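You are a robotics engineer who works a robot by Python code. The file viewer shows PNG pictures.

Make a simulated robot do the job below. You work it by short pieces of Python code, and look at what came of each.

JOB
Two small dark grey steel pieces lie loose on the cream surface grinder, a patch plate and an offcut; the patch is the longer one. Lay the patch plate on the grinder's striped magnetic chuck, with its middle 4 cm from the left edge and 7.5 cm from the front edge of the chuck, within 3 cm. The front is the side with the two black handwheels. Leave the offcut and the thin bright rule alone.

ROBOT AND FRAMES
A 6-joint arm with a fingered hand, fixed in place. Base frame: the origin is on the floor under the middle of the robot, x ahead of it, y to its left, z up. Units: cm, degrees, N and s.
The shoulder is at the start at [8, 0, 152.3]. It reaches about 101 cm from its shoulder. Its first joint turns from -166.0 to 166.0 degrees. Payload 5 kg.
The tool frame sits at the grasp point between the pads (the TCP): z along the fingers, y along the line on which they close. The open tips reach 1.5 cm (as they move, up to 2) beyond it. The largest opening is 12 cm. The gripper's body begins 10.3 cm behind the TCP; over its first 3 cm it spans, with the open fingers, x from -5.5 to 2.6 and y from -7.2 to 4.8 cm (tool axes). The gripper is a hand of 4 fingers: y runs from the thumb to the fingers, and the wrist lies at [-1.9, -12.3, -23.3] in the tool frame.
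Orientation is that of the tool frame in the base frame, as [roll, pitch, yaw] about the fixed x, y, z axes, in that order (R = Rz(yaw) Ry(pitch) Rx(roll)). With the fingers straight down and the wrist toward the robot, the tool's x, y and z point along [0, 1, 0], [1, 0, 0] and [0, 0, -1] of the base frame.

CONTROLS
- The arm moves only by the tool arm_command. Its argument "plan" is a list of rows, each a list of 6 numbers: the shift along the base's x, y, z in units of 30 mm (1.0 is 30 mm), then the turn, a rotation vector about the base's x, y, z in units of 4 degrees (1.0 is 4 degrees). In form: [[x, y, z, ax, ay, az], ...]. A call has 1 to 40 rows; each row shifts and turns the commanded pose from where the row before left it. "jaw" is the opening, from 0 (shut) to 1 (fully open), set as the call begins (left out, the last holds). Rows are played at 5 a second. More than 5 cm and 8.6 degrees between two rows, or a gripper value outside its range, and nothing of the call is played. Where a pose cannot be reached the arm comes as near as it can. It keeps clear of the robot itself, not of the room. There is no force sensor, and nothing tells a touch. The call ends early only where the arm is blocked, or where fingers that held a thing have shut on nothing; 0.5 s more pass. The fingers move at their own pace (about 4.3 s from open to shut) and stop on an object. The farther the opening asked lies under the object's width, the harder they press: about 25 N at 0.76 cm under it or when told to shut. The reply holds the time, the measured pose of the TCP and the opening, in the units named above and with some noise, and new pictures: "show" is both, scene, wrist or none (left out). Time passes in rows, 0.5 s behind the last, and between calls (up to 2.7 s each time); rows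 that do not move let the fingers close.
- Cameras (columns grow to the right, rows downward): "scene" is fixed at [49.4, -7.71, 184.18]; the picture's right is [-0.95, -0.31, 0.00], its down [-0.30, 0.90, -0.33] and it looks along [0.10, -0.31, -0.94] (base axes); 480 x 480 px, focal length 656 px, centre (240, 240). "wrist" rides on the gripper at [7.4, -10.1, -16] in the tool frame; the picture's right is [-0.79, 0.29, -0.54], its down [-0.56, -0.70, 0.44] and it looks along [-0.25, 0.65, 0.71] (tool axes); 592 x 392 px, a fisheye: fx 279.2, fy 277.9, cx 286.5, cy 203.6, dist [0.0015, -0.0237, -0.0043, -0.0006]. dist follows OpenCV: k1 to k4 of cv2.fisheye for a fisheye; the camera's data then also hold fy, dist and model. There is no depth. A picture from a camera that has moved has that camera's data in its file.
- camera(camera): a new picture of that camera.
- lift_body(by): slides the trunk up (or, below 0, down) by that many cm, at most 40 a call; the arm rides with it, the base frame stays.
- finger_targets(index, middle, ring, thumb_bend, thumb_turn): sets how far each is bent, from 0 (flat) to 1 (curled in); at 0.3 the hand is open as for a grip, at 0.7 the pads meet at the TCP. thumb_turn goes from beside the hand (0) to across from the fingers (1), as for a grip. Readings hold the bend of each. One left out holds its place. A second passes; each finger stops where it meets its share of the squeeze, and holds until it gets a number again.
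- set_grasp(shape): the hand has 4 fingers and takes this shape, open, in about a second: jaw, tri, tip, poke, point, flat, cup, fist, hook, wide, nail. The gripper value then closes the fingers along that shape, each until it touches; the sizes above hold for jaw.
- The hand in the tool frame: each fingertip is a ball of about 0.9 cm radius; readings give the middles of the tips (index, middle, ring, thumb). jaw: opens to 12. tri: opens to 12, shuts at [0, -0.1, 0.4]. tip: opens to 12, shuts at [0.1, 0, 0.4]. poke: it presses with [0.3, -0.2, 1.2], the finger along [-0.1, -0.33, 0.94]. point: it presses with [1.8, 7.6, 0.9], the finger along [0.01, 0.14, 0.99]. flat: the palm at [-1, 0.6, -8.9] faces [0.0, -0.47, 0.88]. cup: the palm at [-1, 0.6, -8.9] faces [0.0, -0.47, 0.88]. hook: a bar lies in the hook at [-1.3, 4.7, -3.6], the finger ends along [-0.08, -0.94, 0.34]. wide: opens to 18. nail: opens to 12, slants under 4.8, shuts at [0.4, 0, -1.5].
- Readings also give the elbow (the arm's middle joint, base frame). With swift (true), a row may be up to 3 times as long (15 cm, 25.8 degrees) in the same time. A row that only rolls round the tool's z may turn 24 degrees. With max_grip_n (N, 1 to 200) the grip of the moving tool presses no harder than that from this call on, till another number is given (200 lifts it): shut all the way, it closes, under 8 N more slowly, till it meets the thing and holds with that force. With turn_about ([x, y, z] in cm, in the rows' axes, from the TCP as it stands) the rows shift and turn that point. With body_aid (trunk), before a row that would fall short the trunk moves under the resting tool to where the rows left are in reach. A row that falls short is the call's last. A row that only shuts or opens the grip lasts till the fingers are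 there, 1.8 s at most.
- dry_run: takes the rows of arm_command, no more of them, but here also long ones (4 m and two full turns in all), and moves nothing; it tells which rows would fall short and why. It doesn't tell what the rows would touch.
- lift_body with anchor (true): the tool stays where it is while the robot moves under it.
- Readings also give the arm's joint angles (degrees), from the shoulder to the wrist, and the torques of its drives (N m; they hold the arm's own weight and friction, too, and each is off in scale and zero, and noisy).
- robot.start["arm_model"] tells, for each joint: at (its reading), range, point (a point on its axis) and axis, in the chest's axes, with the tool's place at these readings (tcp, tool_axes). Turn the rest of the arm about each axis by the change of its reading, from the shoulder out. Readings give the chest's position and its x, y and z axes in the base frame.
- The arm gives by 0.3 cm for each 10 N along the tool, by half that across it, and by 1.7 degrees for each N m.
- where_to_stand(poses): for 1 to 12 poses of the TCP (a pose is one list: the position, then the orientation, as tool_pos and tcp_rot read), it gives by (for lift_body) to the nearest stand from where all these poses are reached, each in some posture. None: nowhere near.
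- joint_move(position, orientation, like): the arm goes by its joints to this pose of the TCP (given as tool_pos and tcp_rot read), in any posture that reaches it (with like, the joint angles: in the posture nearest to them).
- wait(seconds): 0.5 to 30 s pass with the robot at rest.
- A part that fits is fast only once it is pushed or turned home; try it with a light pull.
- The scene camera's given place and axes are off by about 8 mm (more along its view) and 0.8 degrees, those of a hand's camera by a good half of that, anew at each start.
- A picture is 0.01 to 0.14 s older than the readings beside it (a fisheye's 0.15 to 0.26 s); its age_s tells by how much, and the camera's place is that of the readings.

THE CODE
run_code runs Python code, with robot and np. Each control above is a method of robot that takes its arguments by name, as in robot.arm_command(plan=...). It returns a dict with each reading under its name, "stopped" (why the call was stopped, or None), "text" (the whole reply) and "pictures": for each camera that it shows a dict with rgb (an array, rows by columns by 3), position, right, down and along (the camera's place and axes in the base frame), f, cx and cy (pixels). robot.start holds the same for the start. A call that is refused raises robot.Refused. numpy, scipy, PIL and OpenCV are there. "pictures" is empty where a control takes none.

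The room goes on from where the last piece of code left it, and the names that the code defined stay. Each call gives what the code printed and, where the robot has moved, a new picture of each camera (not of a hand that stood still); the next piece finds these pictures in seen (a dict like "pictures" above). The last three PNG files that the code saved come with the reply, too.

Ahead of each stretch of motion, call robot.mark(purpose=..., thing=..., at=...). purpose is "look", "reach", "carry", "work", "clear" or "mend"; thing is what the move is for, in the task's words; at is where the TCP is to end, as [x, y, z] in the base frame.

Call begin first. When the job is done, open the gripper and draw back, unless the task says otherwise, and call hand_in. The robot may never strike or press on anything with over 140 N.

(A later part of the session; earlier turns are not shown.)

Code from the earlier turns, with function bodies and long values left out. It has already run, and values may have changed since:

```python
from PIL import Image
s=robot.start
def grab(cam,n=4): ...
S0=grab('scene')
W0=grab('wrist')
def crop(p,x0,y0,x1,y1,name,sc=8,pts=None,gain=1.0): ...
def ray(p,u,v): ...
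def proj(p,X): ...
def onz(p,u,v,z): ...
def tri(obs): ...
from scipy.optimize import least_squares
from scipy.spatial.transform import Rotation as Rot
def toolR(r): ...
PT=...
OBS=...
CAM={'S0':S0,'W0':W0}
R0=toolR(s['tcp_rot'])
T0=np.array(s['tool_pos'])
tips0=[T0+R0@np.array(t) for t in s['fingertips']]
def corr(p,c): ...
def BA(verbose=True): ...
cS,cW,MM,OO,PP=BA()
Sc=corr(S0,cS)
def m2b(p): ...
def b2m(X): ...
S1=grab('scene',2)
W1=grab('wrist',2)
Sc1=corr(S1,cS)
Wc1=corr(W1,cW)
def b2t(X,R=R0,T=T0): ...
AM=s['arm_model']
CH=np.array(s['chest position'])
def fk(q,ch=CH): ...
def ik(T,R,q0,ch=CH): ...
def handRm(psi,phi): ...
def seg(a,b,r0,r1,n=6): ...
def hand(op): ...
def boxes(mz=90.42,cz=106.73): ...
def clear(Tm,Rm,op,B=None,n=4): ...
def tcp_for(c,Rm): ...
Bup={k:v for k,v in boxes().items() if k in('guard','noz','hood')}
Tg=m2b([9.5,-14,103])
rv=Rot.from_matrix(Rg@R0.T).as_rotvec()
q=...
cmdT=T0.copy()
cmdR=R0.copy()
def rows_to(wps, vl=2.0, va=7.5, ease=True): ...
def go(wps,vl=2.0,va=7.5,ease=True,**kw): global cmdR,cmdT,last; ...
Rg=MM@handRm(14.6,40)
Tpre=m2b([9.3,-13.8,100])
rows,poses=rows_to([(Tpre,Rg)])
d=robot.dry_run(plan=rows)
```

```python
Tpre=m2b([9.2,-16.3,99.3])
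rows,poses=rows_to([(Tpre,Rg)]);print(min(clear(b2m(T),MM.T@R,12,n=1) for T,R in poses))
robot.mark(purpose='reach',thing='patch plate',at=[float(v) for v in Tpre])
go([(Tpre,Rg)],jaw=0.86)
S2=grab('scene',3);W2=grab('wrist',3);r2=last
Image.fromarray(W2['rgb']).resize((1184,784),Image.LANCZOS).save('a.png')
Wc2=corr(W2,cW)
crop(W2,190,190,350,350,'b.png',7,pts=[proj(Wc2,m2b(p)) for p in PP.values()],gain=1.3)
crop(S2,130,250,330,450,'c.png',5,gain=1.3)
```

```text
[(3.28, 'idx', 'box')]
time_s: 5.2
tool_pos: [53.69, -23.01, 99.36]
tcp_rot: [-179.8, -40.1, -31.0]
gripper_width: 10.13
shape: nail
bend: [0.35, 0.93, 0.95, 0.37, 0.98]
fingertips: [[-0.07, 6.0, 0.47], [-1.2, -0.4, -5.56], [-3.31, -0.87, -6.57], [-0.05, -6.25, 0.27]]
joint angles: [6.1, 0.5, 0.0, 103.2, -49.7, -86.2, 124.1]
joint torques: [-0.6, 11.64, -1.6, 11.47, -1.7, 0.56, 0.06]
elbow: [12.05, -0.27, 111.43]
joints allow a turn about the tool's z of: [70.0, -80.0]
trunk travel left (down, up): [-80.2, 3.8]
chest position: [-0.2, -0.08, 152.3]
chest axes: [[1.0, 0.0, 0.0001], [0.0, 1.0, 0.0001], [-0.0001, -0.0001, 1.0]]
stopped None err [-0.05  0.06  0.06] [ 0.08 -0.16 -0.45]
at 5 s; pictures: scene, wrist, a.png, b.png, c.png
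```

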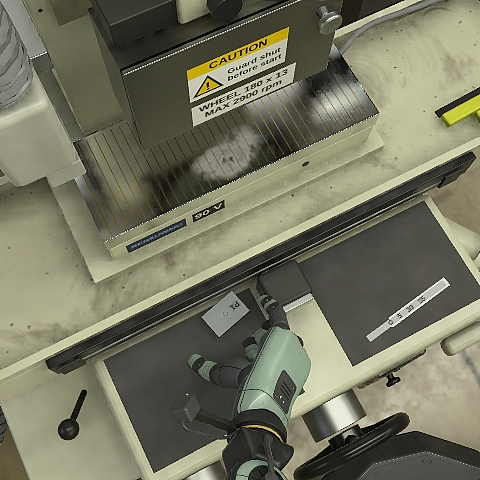

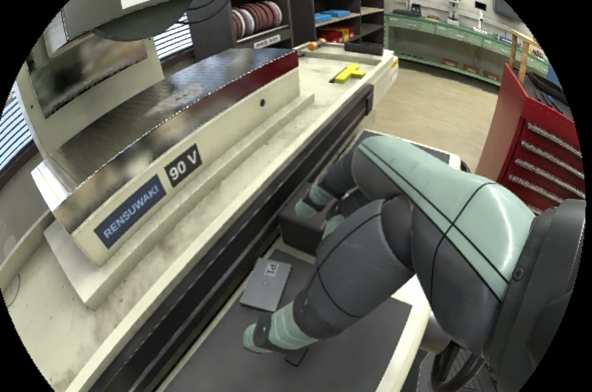

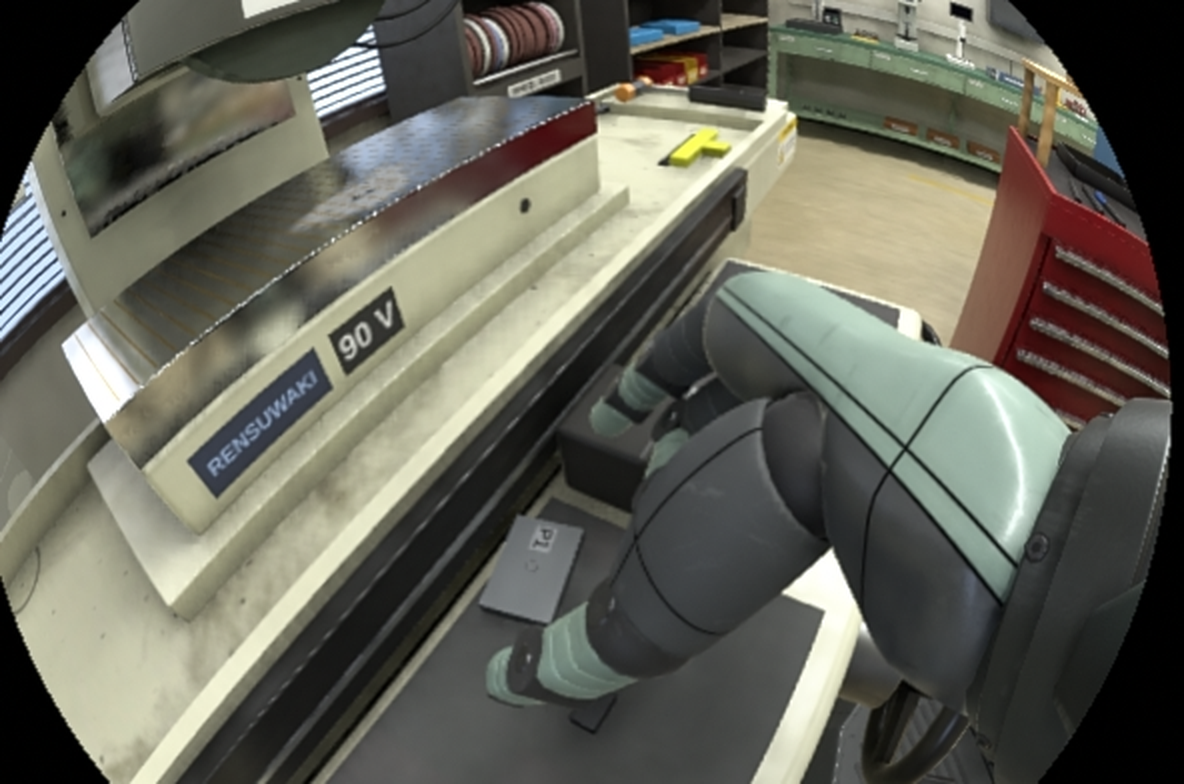

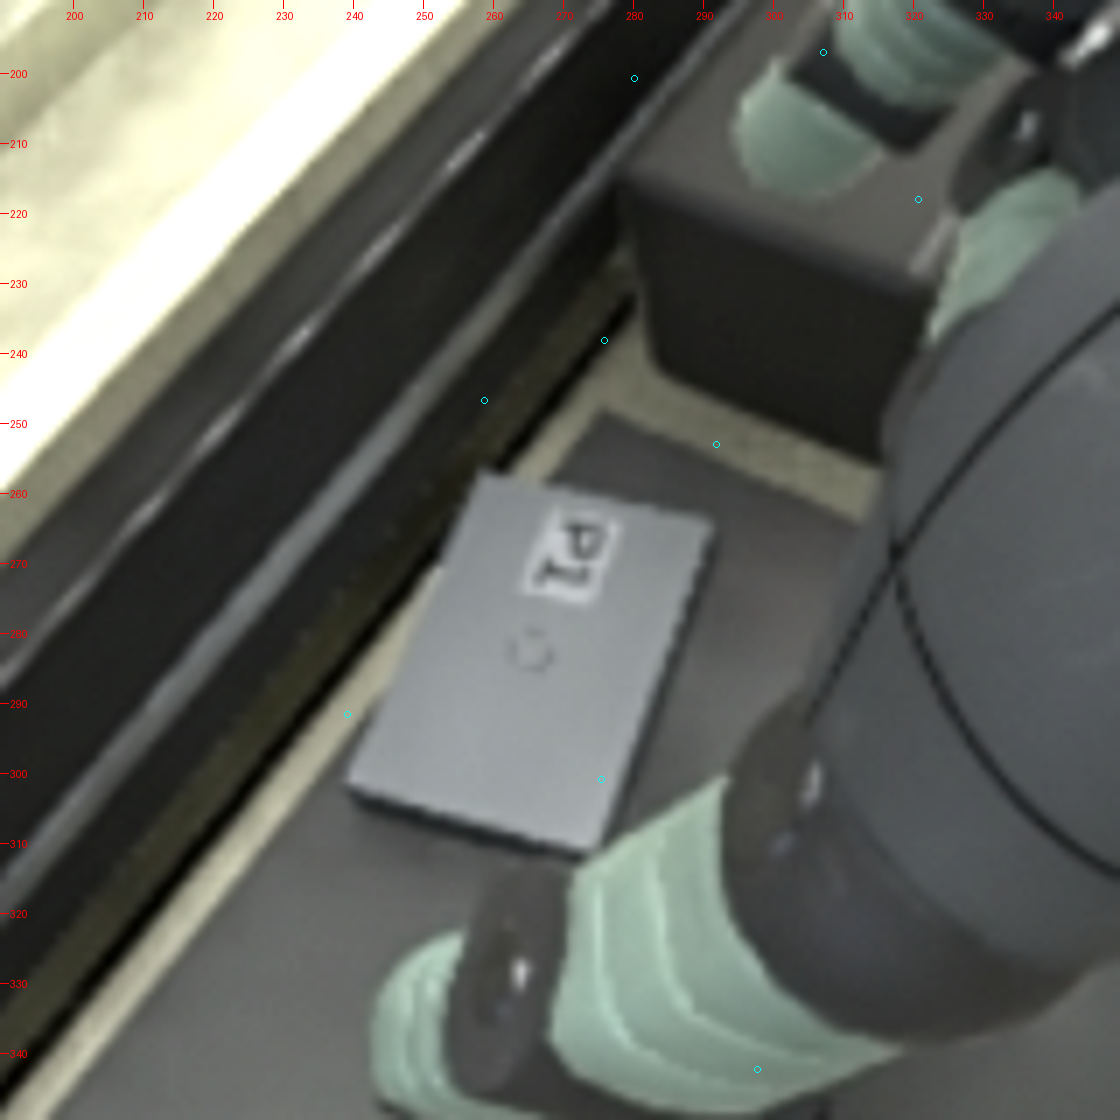

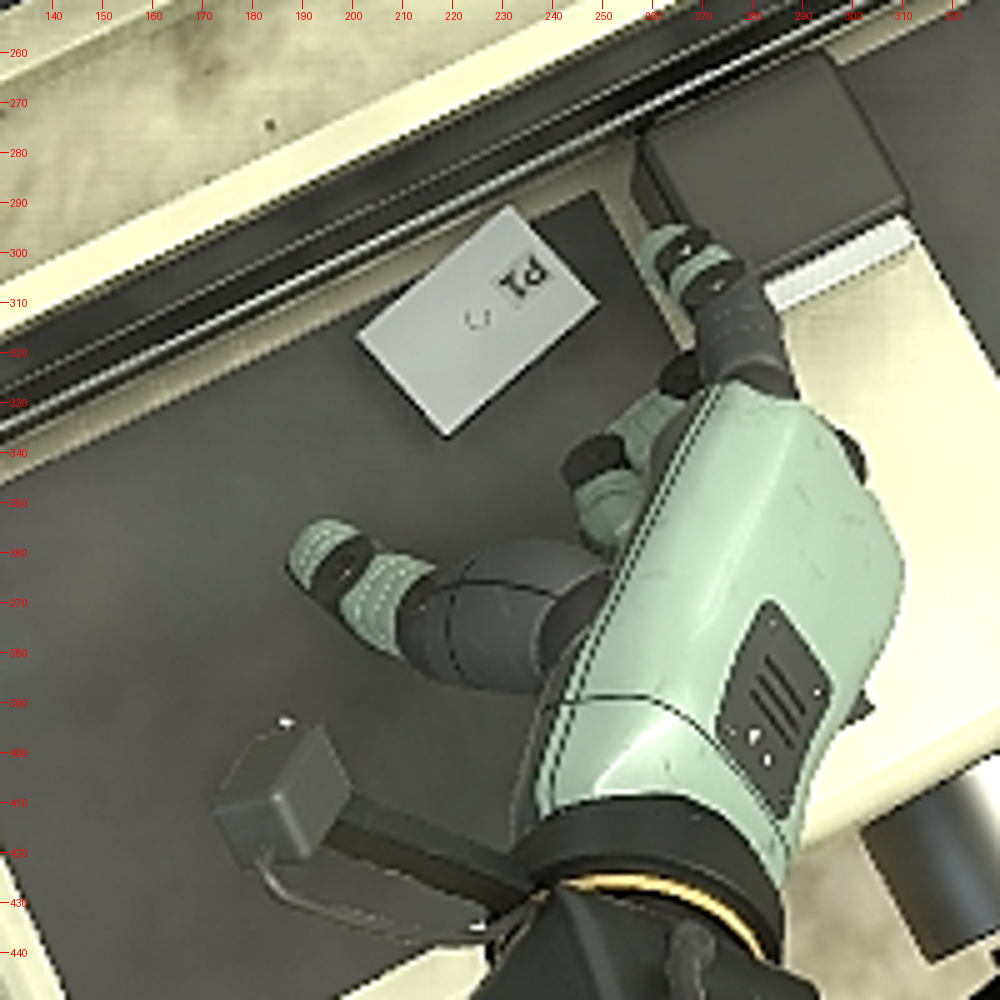

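```python
pts=[proj(Wc2,m2b(p)) for p in PP.values()]
crop(W2,15,130,215,320,'a.png',6,pts=pts)
crop(W2,20,0,330,120,'b.png',4,pts=pts,gain=1.3)
crop(S2,270,20,440,220,'c.png',6,pts=[proj(Sc,m2b(p)) for p in PP.values()])
R2=toolR(r2['tcp_rot']);T2=np.array(r2['tool_pos']);tips2=[T2+R2@np.array(t) for t in r2['fingertips']]
print([proj(Sc,t) for t in tips2],[proj(Wc2,t) for t in tips2],proj(Sc,Wc2['position']))
print(b2t(W2['position'],R2,T2),b2t(W0['position']),R2.T@W2['along']*100,R0.T@W0['along']*100)
```

```text
[array([262.7 , 304.86]), array([251.68, 359.32]), array([260.95, 376.49]), array([192.46, 366.88])] [array([306.48, 204.47]), array([354.5 , 244.82]), array([388.91, 262.47]), array([259.09, 337.06])] [181.98 406.4 ]
[  7.35 -10.25 -15.94] [  7.55 -10.04 -16.16] [-25.04  65.42  71.37] [-25.19  65.48  71.27]
at 5 s; pictures: a.png, b.png, c.png
```

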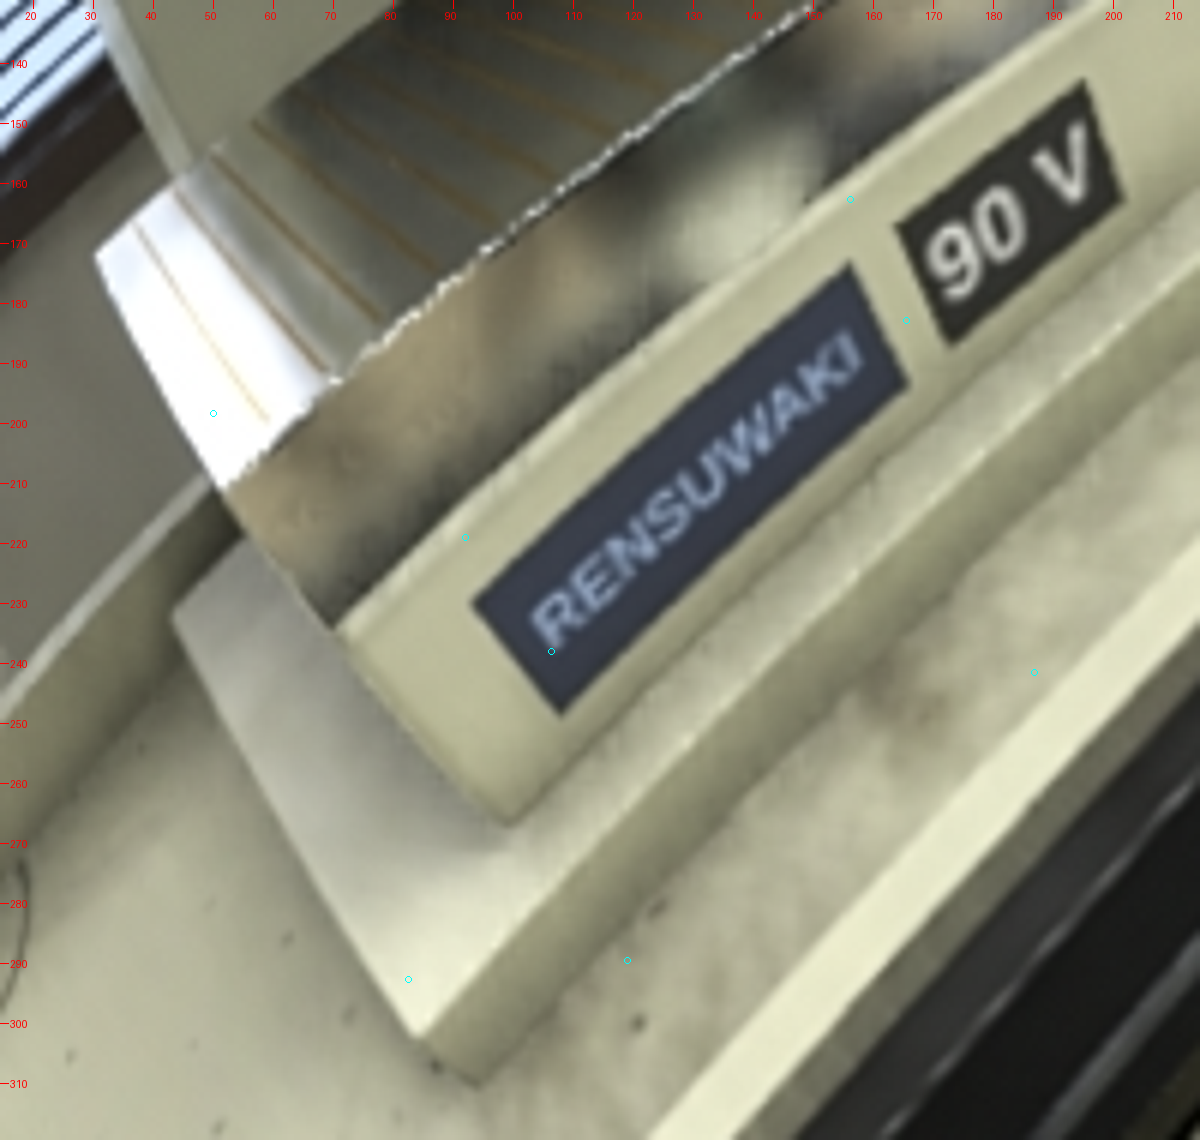

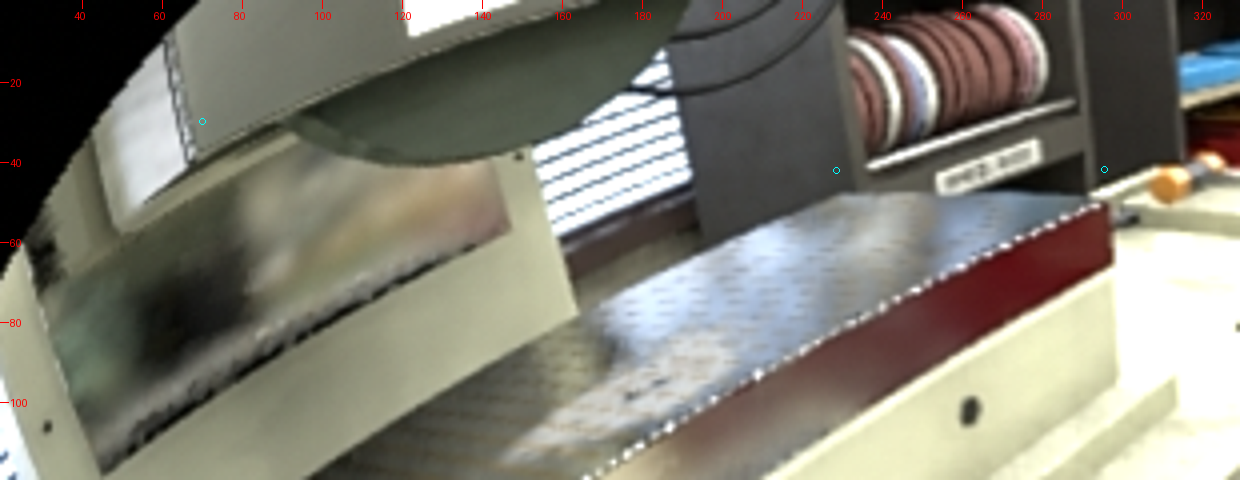

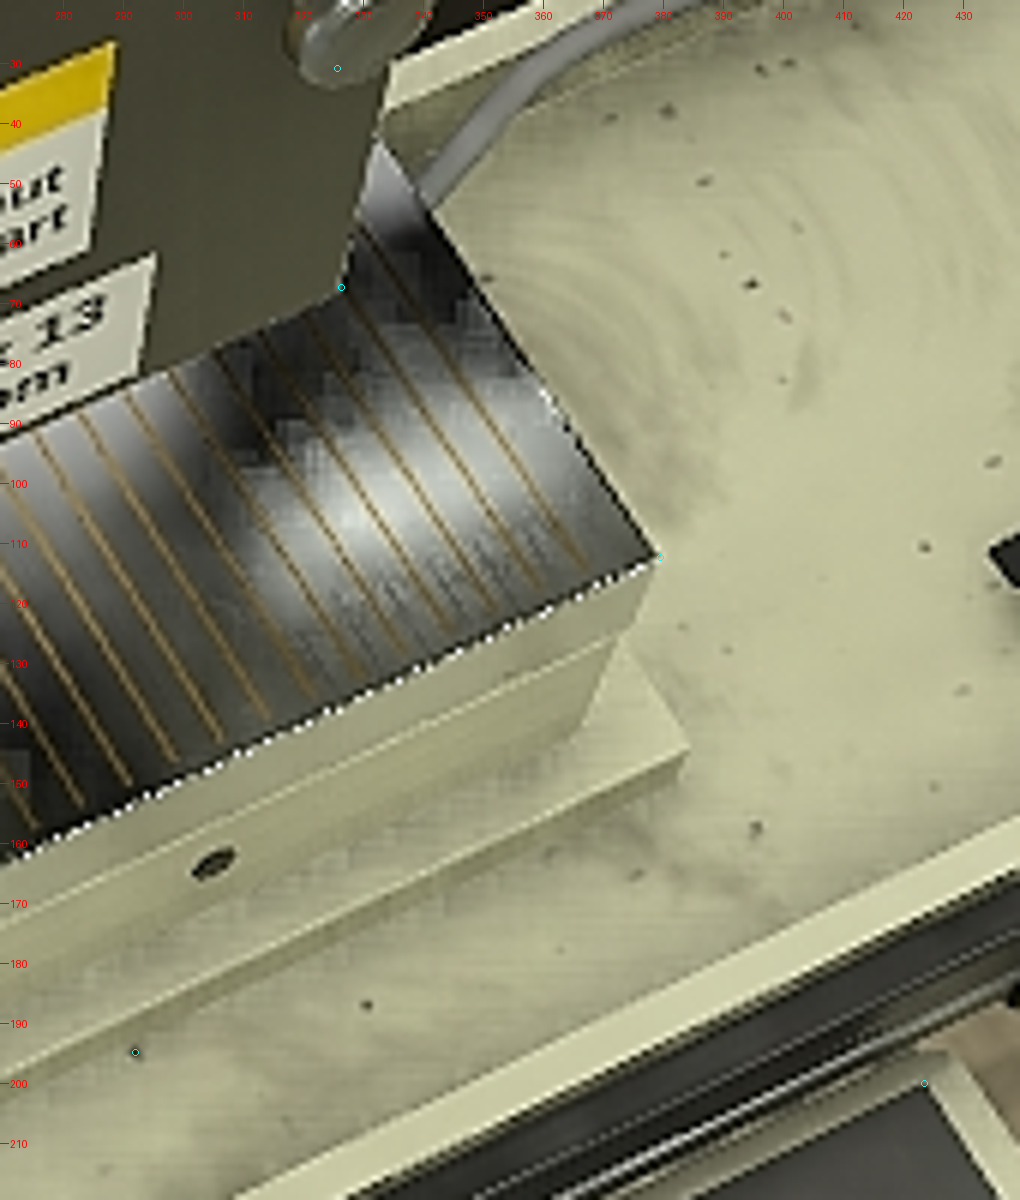

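```python
CAM['W2']=W2
PT['chBL']=(0,'cw1','cz')
OBS=[o for o in OBS if o[1] not in('guardTL',)]
OBS+=[('W2',k,uv) for k,uv in {'pRB':(258.2,256.2),'pRF':(291.5,264),'pLF':(274.5,311),'pLB':(238.7,301.5),'mRB':(275.6,248),'mRF':(412.5,305.5),
'chFL':(51.3,211.3),'chBL':(29.8,171.8),'lab1':(92.8,230),'lab2':(107.9,249),'lab3':(156.2,172.6),'lab4':(166.2,193.5),'baseFL':(83.8,302.7),'sp3':(120.8,299.8),
'chFR':(296.8,49.3),'chBR':(229.5,48),'guardBL':(67.5,39.8),'hole':(261.8,102)}.items()]
OBS+=[('S0','hole',(305,163.3)),('S0','chFR',(379.5,112)),('W0','chBL',(301.5,130))]
FIX=[('S0',tips0[0],(273.3,181.5),2.5),('S0',tips0[3],(398,212),2.5),('W0',tips0[0],(301,196),3),('W0',tips0[1],(320.3,210),3),('W0',tips0[3],(254,351),4),
('S0',tips2[0],(263.5,301),2.5),('S0',tips2[3],(194,370),2.5)]
cS,cW,MM,OO,PP=BA()
```

```text
cams [ 0.25  0.14 -1.99 -0.37  0.89  0.   -0.    0.39 -0.41  0.55 -0.4  -0.36] frame [  72.83  -27.75 -134.69] [0.1  0.12 0.22] rms 0.5126414363249061
baseFL [-3.78 -1.56 96.83] [ 74.38 -23.97  96.83] [0.06 0.11 0.29]
boxBL [ 17.48 -10.76  94.21] [ 52.89 -32.61  94.21] [0.09 0.11 0.38]
boxBR [ 23.36 -10.65  93.88] [ 48.83 -36.87  93.88] [0.11 0.12 0.42]
boxFL [ 17.47 -15.7   93.79] [ 49.38 -29.13  93.79] [0.09 0.1  0.38]
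boxFR [ 23.34 -15.7   93.71] [ 45.26 -33.31  93.71] [0.11 0.11 0.43]
cautTL [ 15.13   3.35 129.75] [ 64.57 -40.87 129.75] [0.1  0.07 0.25]
chBL [  0.    14.79 105.59] [ 83.34 -38.15 105.59] [0.   0.13 0.26]
chBR [ 41.6   14.79 105.59] [ 54.09 -67.73 105.59] [0.15 0.13 0.26]
chFL [  0.     0.   105.59] [ 72.83 -27.75 105.59] [0.   0.   0.26]
chFR [ 41.6    0.   105.59] [ 43.57 -57.33 105.59] [0.15 0.   0.26]
guardBL [  8.81   3.35 117.8 ] [ 69.02 -36.37 117.8 ] [0.07 0.07 0.25]
guardBR [ 33.04   3.35 117.8 ] [ 51.97 -53.6  117.8 ] [0.13 0.07 0.25]
hole [ 30.37  -0.15 100.1 ] [ 51.36 -49.24 100.1 ] [0.15 0.1  0.29]
lab1 [  2.17  -0.11 101.02] [ 71.22 -29.22 101.02] [0.05 0.07 0.27]
lab2 [ 2.17 -0.11 98.06] [ 71.22 -29.22  98.06] [0.05 0.07 0.27]
lab3 [ 11.21  -0.11 101.02] [ 64.87 -35.64 101.02] [0.06 0.07 0.27]
lab4 [11.21 -0.11 98.06] [ 64.87 -35.64  98.06] [0.06 0.07 0.27]
mLB [ -7.92 -10.17  88.47] [ 71.17 -14.97  88.47] [0.08 0.08 0.3 ]
mLF [ -7.92 -27.78  88.47] [58.65 -2.59 88.47] [0.08 0.11 0.3 ]
mRB [ 16.19 -10.17  88.47] [ 54.21 -32.11  88.47] [0.09 0.08 0.3 ]
mRF [ 16.19 -27.78  88.47] [ 41.7  -19.73  88.47] [0.09 0.11 0.3 ]
nLB [ 24.37 -10.17  88.47] [ 48.46 -37.92  88.47] [0.11 0.08 0.3 ]
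nLF [ 24.37 -27.78  88.47] [ 35.95 -25.54  88.47] [0.11 0.11 0.3 ]
nRB [ 48.03 -10.17  88.47] [ 31.82 -54.75  88.47] [0.21 0.08 0.3 ]
nozFLB [ -2.18   4.49 116.23] [ 77.55 -29.36 116.23] [0.08 0.11 0.29]
nozFRB [  1.82   4.59 116.24] [ 74.81 -32.27 116.24] [0.07 0.11 0.28]
nozFRT [  1.79   4.65 119.38] [ 74.88 -32.29 119.38] [0.08 0.11 0.28]
off [  5.94 -19.28  89.47] [ 54.95 -18.42  89.47] [0.09 0.1  0.38]
pLB [  7.63 -11.13  89.62] [ 59.55 -25.35  89.62] [0.07 0.08 0.29]
pLF [  8.64 -15.05  89.62] [ 56.05 -23.31  89.62] [0.07 0.09 0.29]
pRB [13.58 -9.61 89.62] [ 56.45 -30.65  89.62] [0.08 0.08 0.29]
pRF [ 14.56 -13.54  89.62] [ 52.96 -28.58  89.62] [0.09 0.08 0.29]
railTB [-14.18  -8.18  95.92] [ 76.99 -11.92  95.92] [0.11 0.11 0.35]
railTF [-14.28  -9.34  95.65] [ 76.23 -11.03  95.65] [0.11 0.1  0.35]
rule [ 28.5  -25.34  88.21] [ 34.78 -30.19  88.21] [0.14 0.11 0.53]
sp2 [27.83 -1.8  94.69] [ 51.98 -46.27  94.69] [0.13 0.16 0.43]
sp3 [-0.64 -3.36 94.97] [ 70.89 -24.93  94.97] [0.06 0.1  0.3 ]
speck [ 7.84 -5.57 94.72] [ 63.35 -29.41  94.72] [0.08 0.11 0.36]
res W2 mRF [-0.43 -1.28]
res W2 chBL [-0.03  1.05]
res W2 chFR [-1.11 -1.29]
res W0 chBL [4.96 2.57]
at 5 s; pictures: none, as the robot has not moved
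```

```python
OBS=[o for o in OBS if not(o[0]=='W0' and o[1]=='chBL')]
cS,cW,MM,OO,PP=BA(False)
for k in ['mRB','pLB','pLF','pRB','pRF','chBR','guardBL','nozFRB','boxBL']: print(k,PP[k],m2b(PP[k]))
Sc=corr(S0,cS);Wc2=corr(W2,cW)
def ballpts(p,c,r=.9,n=14):
    d=c-p['position'];d/=np.linalg.norm(d);a=np.cross(d,[0,0,1.]);a/=np.linalg.norm(a);b=np.cross(d,a)
    return [proj(p,c+r*(a*np.cos(t)+b*np.sin(t))) for t in np.linspace(0,2*np.pi,n,endpoint=False)]
bot=[np.r_[PP[k][:2],PP['mRB'][2]] for k in('pLB','pLF','pRF')]
crop(W2,220,180,340,370,'a.png',7,pts=[proj(Wc2,m2b(p)) for p in list(PP.values())+bot]+ballpts(Wc2,tips2[0])+ballpts(Wc2,tips2[3]),gain=1.3)
crop(S2,160,270,320,440,'b.png',6,pts=ballpts(Sc,tips2[0])+ballpts(Sc,tips2[3])+[proj(Sc,Wc2['position'])],gain=1.3)
mz=PP['mRB'][2]
print('box foot',[b2m(onz(Wc2,*uv,mz-.1)) for uv in [(285,243.5),(314,256)]],b2m(T2),b2m(Wc2['position']))
```

```text
cams [ 0.14  0.17 -1.93 -0.35  0.95  0.06 -0.02  0.35 -0.4   0.53 -0.38 -0.36] frame [  72.84  -27.81 -134.79] [0.1  0.11 0.22] rms 0.2981231808152151
res W2 mRF [-0.44 -1.06]
res W2 chFR [-0.89 -1.1 ]
mRB [ 16.18 -10.2   88.51] [ 54.21 -32.11  88.51]
pLB [  7.62 -11.17  89.67] [ 59.55 -25.35  89.67]
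pLF [  8.64 -15.09  89.67] [ 56.05 -23.31  89.67]
pRB [13.56 -9.64 89.67] [ 56.45 -30.64  89.67]
pRF [ 14.55 -13.57  89.67] [ 52.96 -28.58  89.67]
chBR [ 41.59  15.02 105.56] [ 54.21 -67.91 105.56]
guardBL [  8.77   3.3  117.82] [ 69.01 -36.37 117.82]
nozFRB [  1.79   4.52 116.26] [ 74.8  -32.27 116.26]
boxBL [ 17.45 -10.79  94.26] [ 52.89 -32.6   94.26]
box foot [array([ 17.39, -10.79,  88.41]), array([ 17.37, -14.91,  88.41])] [ 10.09 -16.98  99.36] [  0.83 -24.2  116.35]
at 5 s; pictures: a.png, b.png
```

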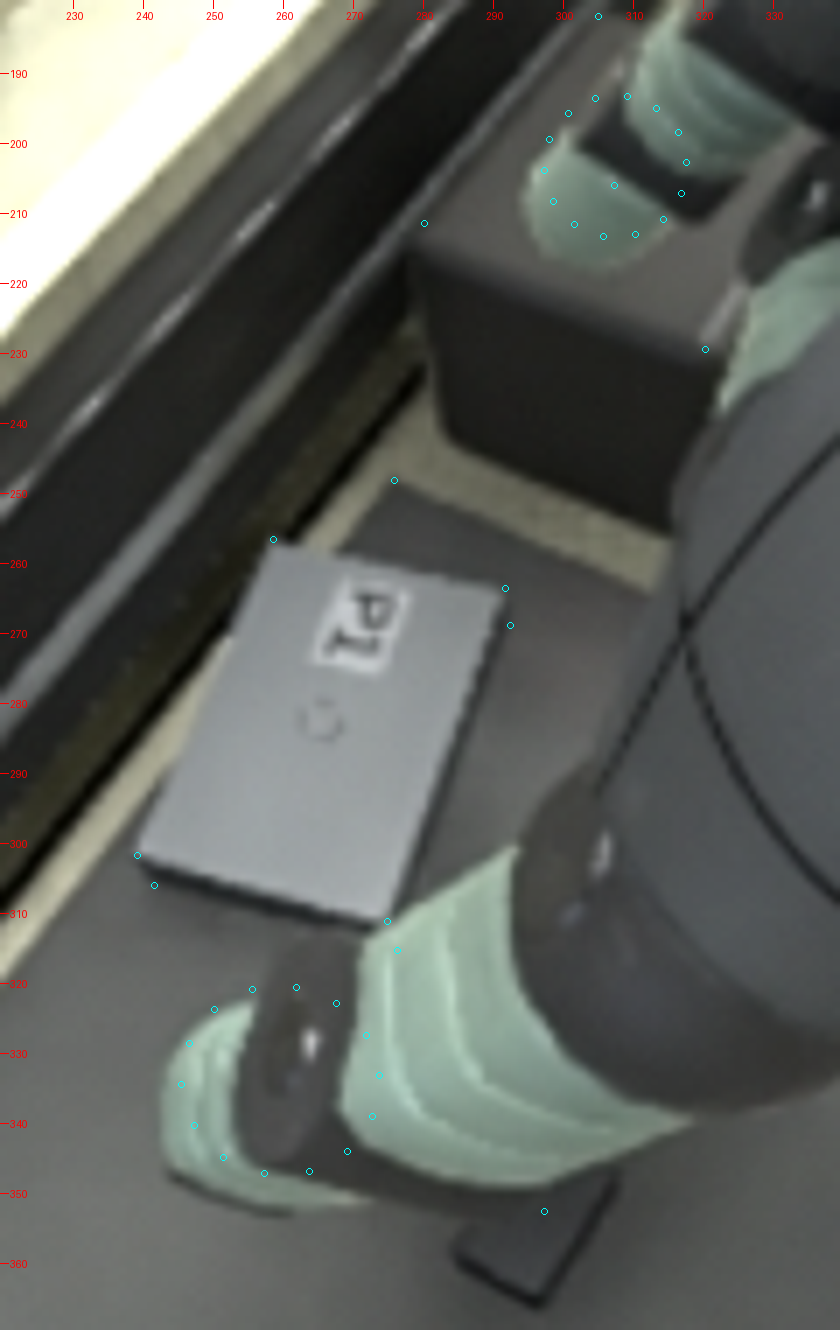

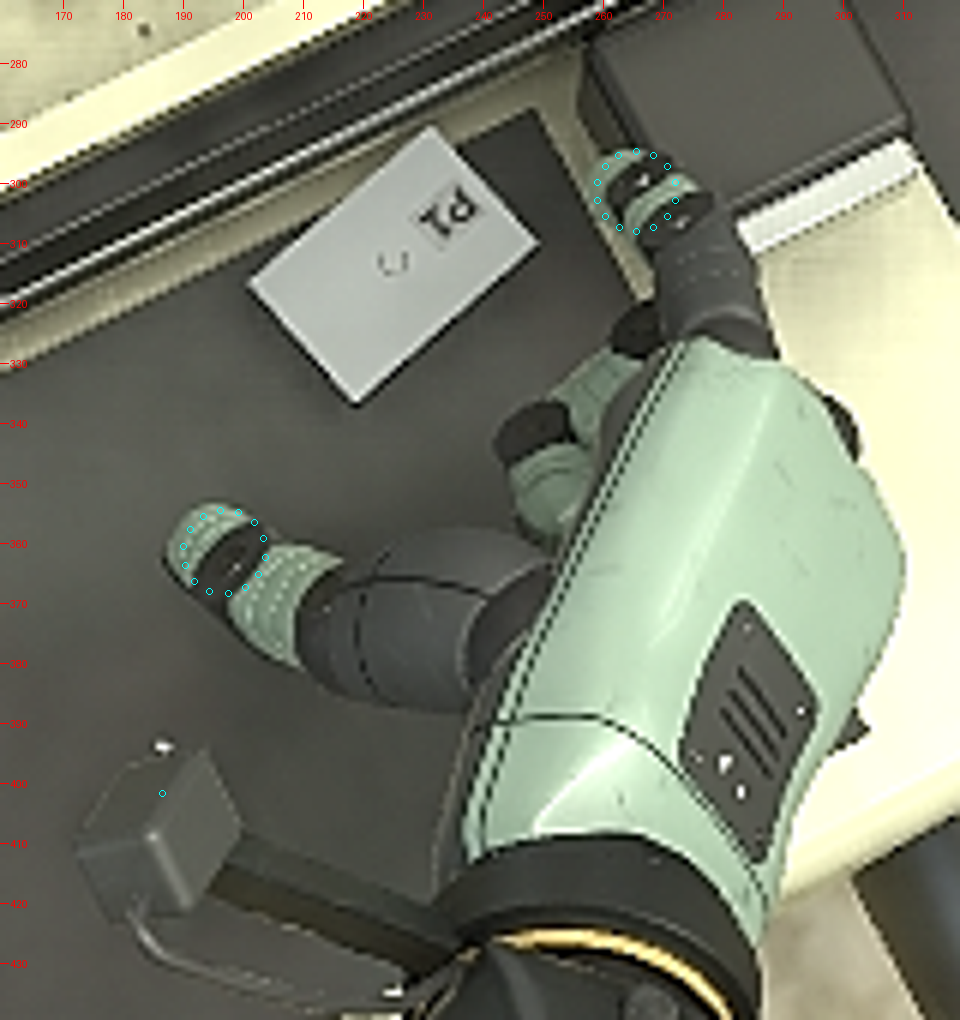

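```python
FIX=[('S0',tips0[0],(273.3,181.5),2),('S0',tips0[3],(398,212),2),('W0',tips0[0],(301,196),2.5),('W0',tips0[1],(320.3,210),2.5),('W0',tips0[3],(254,351),4),
('S0',tips2[0],(264,301),1.5),('S0',tips2[3],(194.5,360.5),1.5),('W2',tips2[0],(304.7,207),2.5),('W2',tips2[3],(257,336.5),3)]
for k in('pLB','pLF','pRB','pRF'): PT[k]=(None,None,None)
_,_,_,_,Pf=BA(False);print([Pf[k] for k in('pLB','pLF','pRB','pRF')])
for k in('pLB','pLF','pRB','pRF'): PT[k]=(None,None,'pz')
cS,cW,MM,OO,PP=BA(False)
for k in ['mRB','pLB','pLF','pRB','pRF','chBR','guardBL','nozFRB','boxBL']: print(k,PP[k],m2b(PP[k]))
print(W2['rgb'][301:314,250:258,1])
def boxes():
    mz=PP['mRB'][2];cz=PP['chFL'][2];g=PP['guardBL'];n=PP['nozFRB'];b=PP['boxBL']
    return {'mat':([-9,-29.5,70],[50,-8,mz]),'rail':([-14,PP['railTF'][1]-.1,mz+2],[55,-5,mz+7.4]),'lip':([-30,-8.2,mz],[70,-6.5,mz+9]),'box':([b[0]-.2,-16.8,mz],[23.6,-10.5,b[2]]),
    'off':([4.7,-20.2,mz],[7.2,-18.4,mz+1]),'chuck':([0,0,95],[41.6,15,cz]),'guard':(g,[33,12,150]),'noz':([-2.2,n[1]-.1,n[2]],[n[0],11,cz+14.5]),'hood':([-5.9,3.7,cz+14],[1.9,11.5,160])}
pc=np.mean([PP[k] for k in('pLB','pLF','pRB','pRF')],0);ax=PP['pRB']+PP['pRF']-PP['pLB']-PP['pLF'];psi=np.degrees(np.arctan2(ax[1],ax[0]));print(pc,psi,np.linalg.norm(ax)/2)
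Rm=handRm(psi,40)
for sh,op in((1.2,9.4),(1.5,10.2),(1.7,10.2),(1.5,6.1)):
    print(sh,op,clear(tcp_for(np.r_[pc[:2],PP['mRB'][2]+.95]-sh*Rm[:,1],Rm),Rm,op,n=7))
```

```text
cams [ 0.21  0.17 -2.19 -0.36  0.93 -0.03  0.08  0.22 -0.63  0.54 -0.46 -0.43] frame [  72.77  -27.69 -134.69] [0.09 0.1  0.21] rms 0.2687630532035297
res W2 mRF [-0.34 -1.05]
res W2 chFR [-0.9  -1.06]
[array([  7.62, -11.19,  89.99]), array([  8.63, -15.1 ,  89.98]), array([13.54, -9.68, 90.03]), array([ 14.57, -13.53,  89.78])]
cams [ 0.21  0.18 -2.2  -0.36  0.93 -0.04  0.08  0.22 -0.63  0.54 -0.46 -0.44] frame [  72.77  -27.69 -134.68] [0.09 0.1  0.21] rms 0.2737004894240058
res W2 mRF [-0.37 -1.05]
res W2 chFR [-0.9  -1.06]
mRB [ 16.18 -10.2   88.77] [ 54.14 -32.02  88.77]
pLB [  7.62 -11.17  89.93] [ 59.47 -25.26  89.93]
pLF [  8.64 -15.09  89.93] [ 55.97 -23.22  89.93]
pRB [13.56 -9.65 89.93] [ 56.38 -30.55  89.93]
pRF [ 14.55 -13.57  89.93] [ 52.89 -28.49  89.93]
chBR [ 41.59  15.02 105.82] [ 54.21 -67.83 105.82]
guardBL [  8.77   3.31 118.07] [ 68.95 -36.25 118.07]
nozFRB [  1.79   4.53 116.5 ] [ 74.73 -32.14 116.5 ]
boxBL [ 17.45 -10.8   94.52] [ 52.82 -32.51  94.52]
[[125 125 125 126 125 127 126 126]
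 [125 125 126 126 127 126 127 127]
 [128 127 127 128 126 127 127 126]
 [124 127 130 129 129 129 129 127]
 [ 75 101 118 121 128 129 130 130]
 [ 39  54  64  69  87  97 110 124]
 [ 31  30  31  33  45  56  70  86]
 [ 43  39  35  32  31  31  33  36]
 [ 57  53  50  47  43  39  36  31]
 [ 58  60  63  66  64  61  55  46]
 [ 60  64  66  67  67  67  65  64]
 [ 62  63  65  66  66  68  67  67]
 [ 65  67  68  68  68  68  68  69]]
[ 11.09 -12.37  89.93] 14.423483860108869 6.113801232637146
1.2 9.4 [(0.34, 'idx', 'box'), (0.72, 'idx', 'mat'), (0.97, 'thumb', 'mat'), (1.07, 'curl', 'mat'), (1.24, 'idx', 'rail'), (1.83, 'curl', 'box'), (2.08, 'thumb', 'off')]
1.5 10.2 [(0.59, 'idx', 'box'), (0.72, 'idx', 'mat'), (0.97, 'thumb', 'mat'), (1.07, 'curl', 'mat'), (1.25, 'idx', 'rail'), (2.0, 'thumb', 'off'), (2.13, 'curl', 'box')]
1.7 10.2 [(0.72, 'idx', 'mat'), (0.79, 'idx', 'box'), (0.97, 'thumb', 'mat'), (1.07, 'curl', 'mat'), (1.3, 'idx', 'rail'), (1.98, 'thumb', 'off'), (2.33, 'curl', 'box')]
1.5 6.1 [(0.72, 'idx', 'mat'), (0.95, 'idx', 'box'), (0.97, 'thumb', 'mat'), (1.07, 'curl', 'mat'), (1.65, 'idx', 'rail'), (2.13, 'curl', 'box'), (2.17, 'thumb', 'off')]
at 5 s; pictures: none, as the robot has not moved
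```

```python
Rm=handRm(psi,40);Rg=MM@Rm
Tgm=tcp_for(np.r_[pc[:2],PP['mRB'][2]+.95]-1.4*Rm[:,1],Rm);Tg=m2b(Tgm)
wp=[(m2b(Tgm+[0,-.3,2.0]),Rg)]
rows,poses=rows_to(wp,1.5);print(Tgm,[clear(b2m(T),MM.T@R,10.2,n=1) for T,R in poses])
robot.mark(purpose='reach',thing='patch plate',at=[float(v) for v in Tg])
r3=go(wp,1.5)
S3=grab('scene',3);W3=grab('wrist',3);Sc=corr(S0,cS);Wc3=corr(W3,cW)
def tipsof(r): return [np.array(r['tool_pos'])+toolR(r['tcp_rot'])@np.array(t) for t in r['fingertips']]
tips3=tipsof(r3);print([b2m(t) for t in tips3])
crop(W3,200,160,380,370,'a.png',6,pts=[proj(Wc3,m2b(p)) for p in PP.values()],gain=1.3)
crop(S3,150,250,310,410,'b.png',6,pts=ballpts(Sc,tips3[0])+ballpts(Sc,tips3[3]),gain=1.3)
crop(W3,20,40,220,260,'c.png',5,pts=[proj(Wc3,m2b(p)) for p in PP.values()])
```

```text
[  9.8  -12.97  90.02] [[(4.03, 'idx', 'box')], [(3.22, 'idx', 'box')], [(2.14, 'idx', 'box')], [(1.19, 'idx', 'box')], [(0.6, 'idx', 'box')], [(0.44, 'idx', 'box')], [(0.48, 'idx', 'box')], [(0.49, 'idx', 'box')]]
time_s: 7.2
tool_pos: [56.48, -25.31, 91.94]
tcp_rot: [-180.0, -40.1, -30.7]
gripper_width: 10.13
shape: nail
bend: [0.35, 0.93, 0.95, 0.37, 0.98]
fingertips: [[-0.07, 6.0, 0.47], [-1.2, -0.4, -5.56], [-3.31, -0.87, -6.57], [-0.05, -6.25, 0.27]]
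joint angles: [8.9, 4.5, 0.0, 86.1, -50.6, -75.7, 132.2]
joint torques: [-1.38, 13.3, -1.38, 11.8, -1.71, 0.45, 0.07]
elbow: [14.93, -0.97, 112.06]
joints allow a turn about the tool's z of: [70.0, -80.0]
trunk travel left (down, up): [-80.2, 3.8]
chest position: [-0.17, -0.08, 152.3]
chest axes: [[1.0, 0.0, -0.0001], [0.0, 1.0, 0.0001], [0.0001, -0.0001, 1.0]]
stopped None err [ 0.03  0.02 -0.08] [-0.05 -0.09 -0.44]
[array([ 15.52, -11.57,  91.54]), array([ 10.46, -17.72,  95.42]), array([ 10.55, -20.03,  94.83]), array([  3.66, -14.64,  91.7 ])]
at 7 s; pictures: scene, wrist, a.png, b.png, c.png
```

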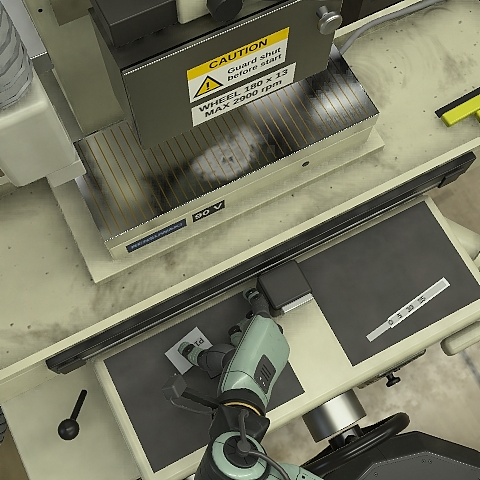

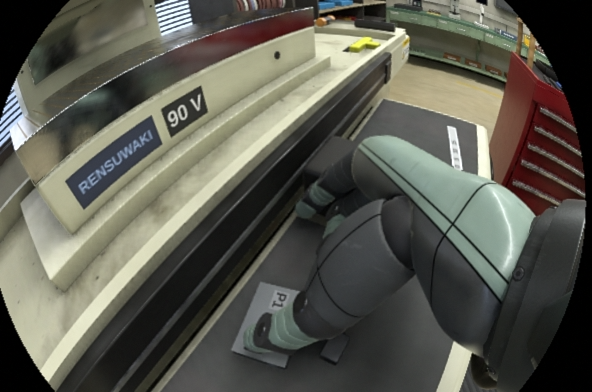

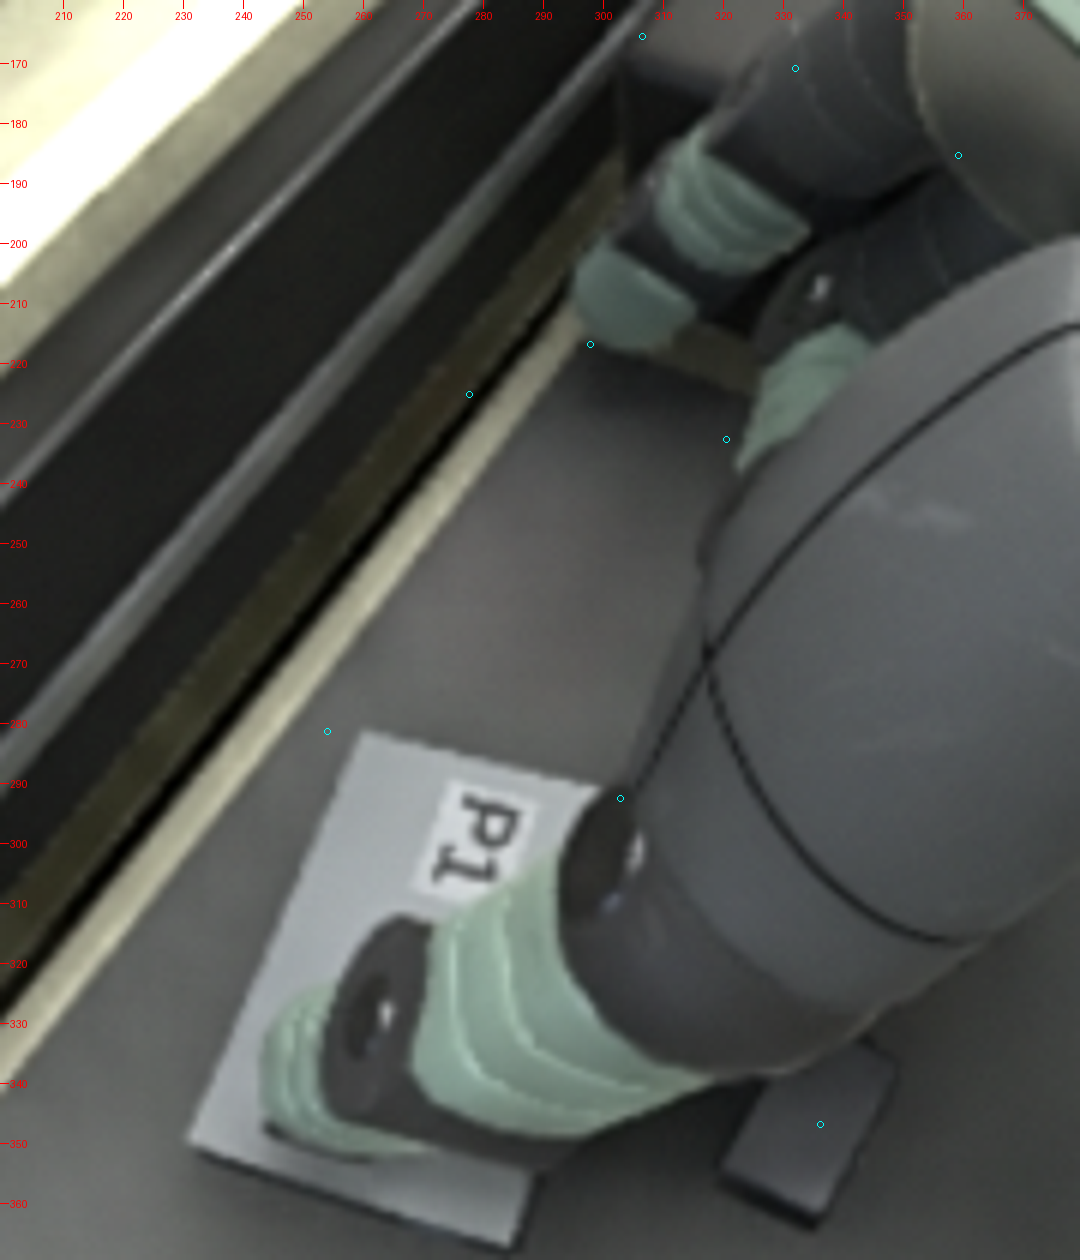

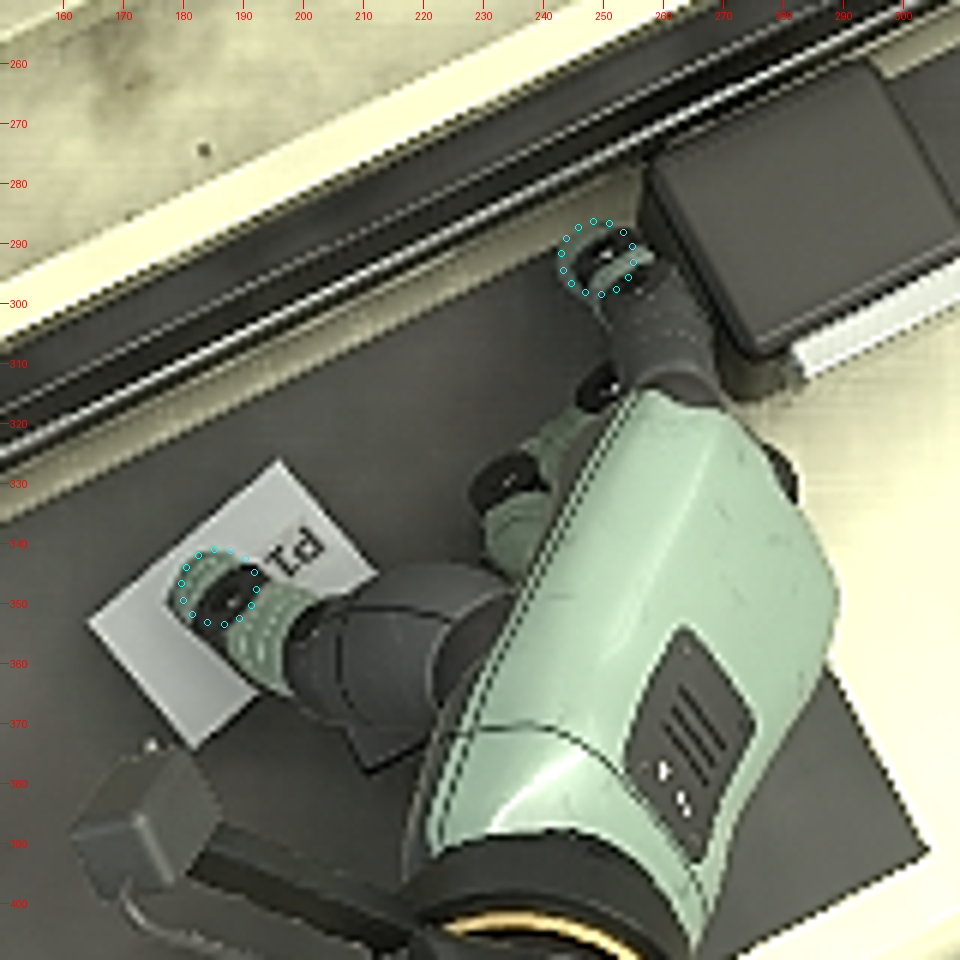

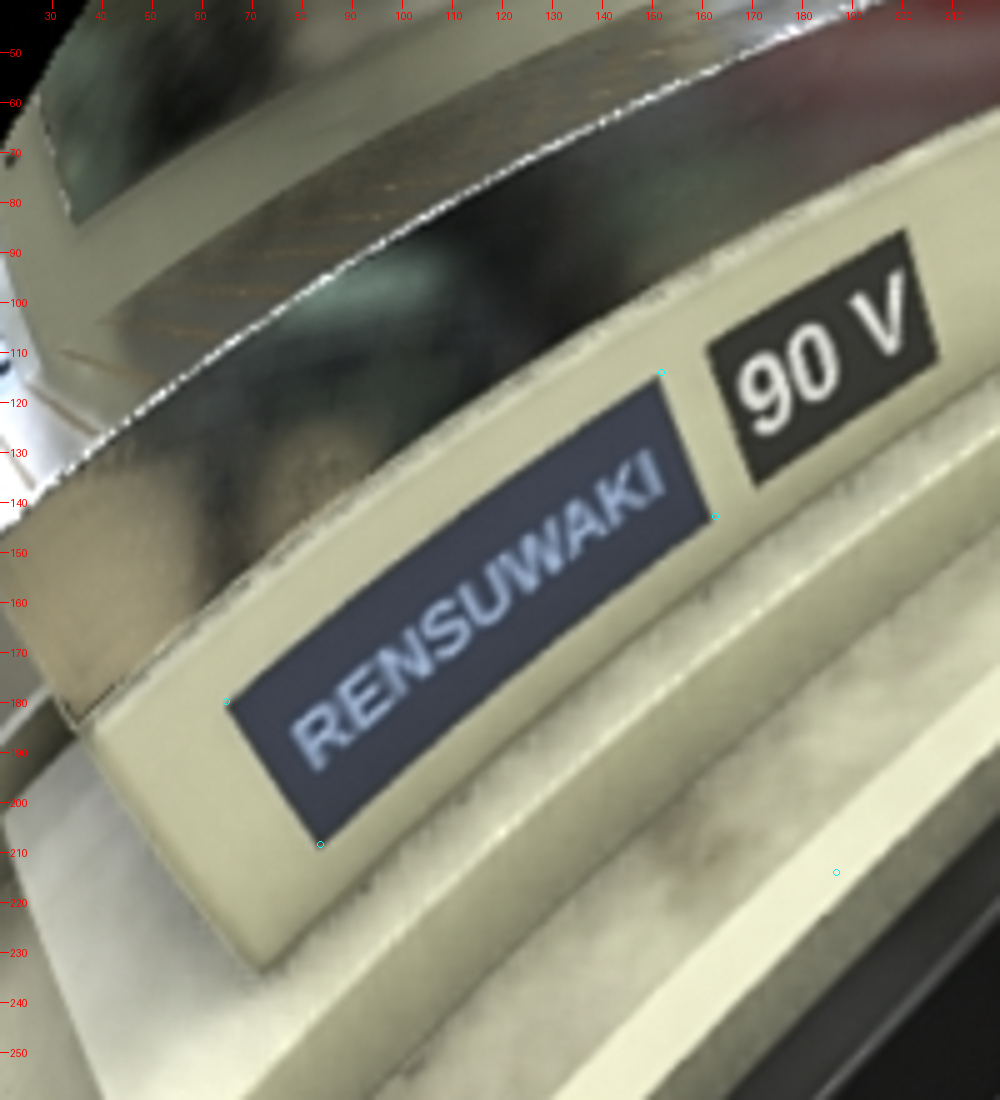

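```python
CAM['W3']=W3
for k in('qLB','qLF','qRB','qRF'): PT[k]=(None,None,'qz')
for k in('oLB','oLF','oRB','oRF'): PT[k]=(None,None,'oz')
OBS+=[('W3',k,uv) for k,uv in {'qRB':(259.6,280.7),'qLB':(230.3,349.7),'qLF':(285,368),'lab1':(64.8,180.7),'lab2':(83.3,209.3),'lab3':(151.5,114.5),'lab4':(162.2,143),'hole':(277,55.5),'oLB':(319.5,354),'oLF':(336.5,361.7),'oRF':(348.5,337)}.items()]
OBS+=[('S0',k,uv) for k,uv in {'qRB':(196,325.8),'qLB':(163.9,353.1),'qLF':(181.9,374.5),'qRF':(213,345),'oLB':(206.8,369.3),'oLF':(211,377.8),'oRF':(223,371),'oRB':(219,363.3)}.items()]
cS,cW,MM,OO,PP=BA(False)
for k in ['mRB','pLB','qLB','qLF','qRB','qRF','oLB','oLF','oRB','oRF','chBR']: print(k,PP[k],m2b(PP[k]))
S4=grab('scene',2);print('change',np.abs(S4['rgb'][315:385,155:225].astype(float)-S3['rgb'][315:385,155:225]).max())
pc=np.mean([PP[k] for k in('qLB','qLF','qRB','qRF')],0);ax=PP['qRB']+PP['qRF']-PP['qLB']-PP['qLF'];psi=np.degrees(np.arctan2(ax[1],ax[0]));print(pc,psi,np.linalg.norm(ax)/2)
Rm=handRm(psi,40)
for op in (8.5,6.1): print(clear(tcp_for(np.r_[pc[:2],PP['mRB'][2]+.95],Rm),Rm,op,n=7))
```

```text
cams [ 0.23  0.2  -2.33 -0.32  0.92 -0.09  0.02  0.24 -0.72  0.55 -0.35 -0.43] frame [  72.8   -27.68 -134.66] [0.08 0.1  0.2 ] rms 0.7695598583325128
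res W2 mRF [-0.6  -1.52]
res W2 chFR [-1.06 -0.96]
res S0 qRB [0.92 4.86]
res S0 qLB [ 7.58 -0.63]
res S0 qLF [ 3.48 -4.71]
mRB [ 16.21 -10.21  88.75] [ 54.14 -32.04  88.75]
pLB [  7.64 -11.17  89.86] [ 59.49 -25.27  89.86]
qLB [  1.53 -14.95  94.86] [ 61.09 -18.26  94.86]
qLF [  2.21 -17.98  94.86] [ 58.46 -16.62  94.86]
qRB [  6.02 -13.82  94.86] [ 58.74 -22.25  94.86]
qRF [  7.13 -16.65  94.86] [ 55.95 -21.05  94.86]
oLB [  5.01 -18.51  89.33] [ 56.11 -18.23  89.33]
oLF [  5.02 -19.87  89.33] [ 55.14 -17.29  89.33]
oRB [  7.02 -18.56  89.33] [ 54.67 -19.63  89.33]
oRF [  7.09 -19.78  89.33] [ 53.75 -18.82  89.33]
chBR [ 41.69  15.02 105.83] [ 54.19 -67.9  105.83]
change 3.0
[  4.22 -15.85  94.86] 14.654809724114047 4.857283770545047
[(0.28, 'curl', 'off'), (0.72, 'idx', 'mat'), (0.97, 'thumb', 'mat'), (1.07, 'curl', 'mat'), (3.19, 'idx', 'off'), (3.66, 'palm', 'mat'), (4.35, 'thumb', 'off')]
[(0.28, 'curl', 'off'), (0.72, 'idx', 'mat'), (0.97, 'thumb', 'mat'), (1.07, 'curl', 'mat'), (2.56, 'idx', 'off'), (3.54, 'thumb', 'off'), (3.66, 'palm', 'mat')]
at 7 s; pictures: none, as the robot has not moved
```

```python
OBS=[o for o in OBS if not o[1].startswith('q')]
r4=robot.wait(seconds=1.0);print(r4['text'])
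S4=grab('scene',2);W4=grab('wrist',2)
crop(W4,190,240,370,392,'a.png',6,gain=1.3)
crop(S4,120,290,260,420,'b.png',8,gain=1.3)
```

```text
time_s: 8.2
tool_pos: [56.49, -25.31, 91.93]
tcp_rot: [-180.0, -40.1, -30.7]
gripper_width: 10.13
shape: nail
bend: [0.35, 0.93, 0.95, 0.37, 0.98]
fingertips: [[-0.07, 6.0, 0.47], [-1.2, -0.4, -5.56], [-3.31, -0.87, -6.57], [-0.05, -6.25, 0.27]]
joint angles: [8.9, 4.6, 0.0, 86.1, -50.6, -75.7, 132.2]
joint torques: [-1.29, 13.62, -1.12, 11.51, -1.75, 0.39, 0.03]
elbow: [14.93, -0.97, 112.06]
trunk travel left (down, up): [-80.2, 3.8]
chest position: [-0.17, -0.08, 152.3]
chest axes: [[1.0, 0.0, 0.0], [0.0, 1.0, 0.0001], [0.0, -0.0001, 1.0]]
at 8 s; pictures: scene, wrist, a.png, b.png
```

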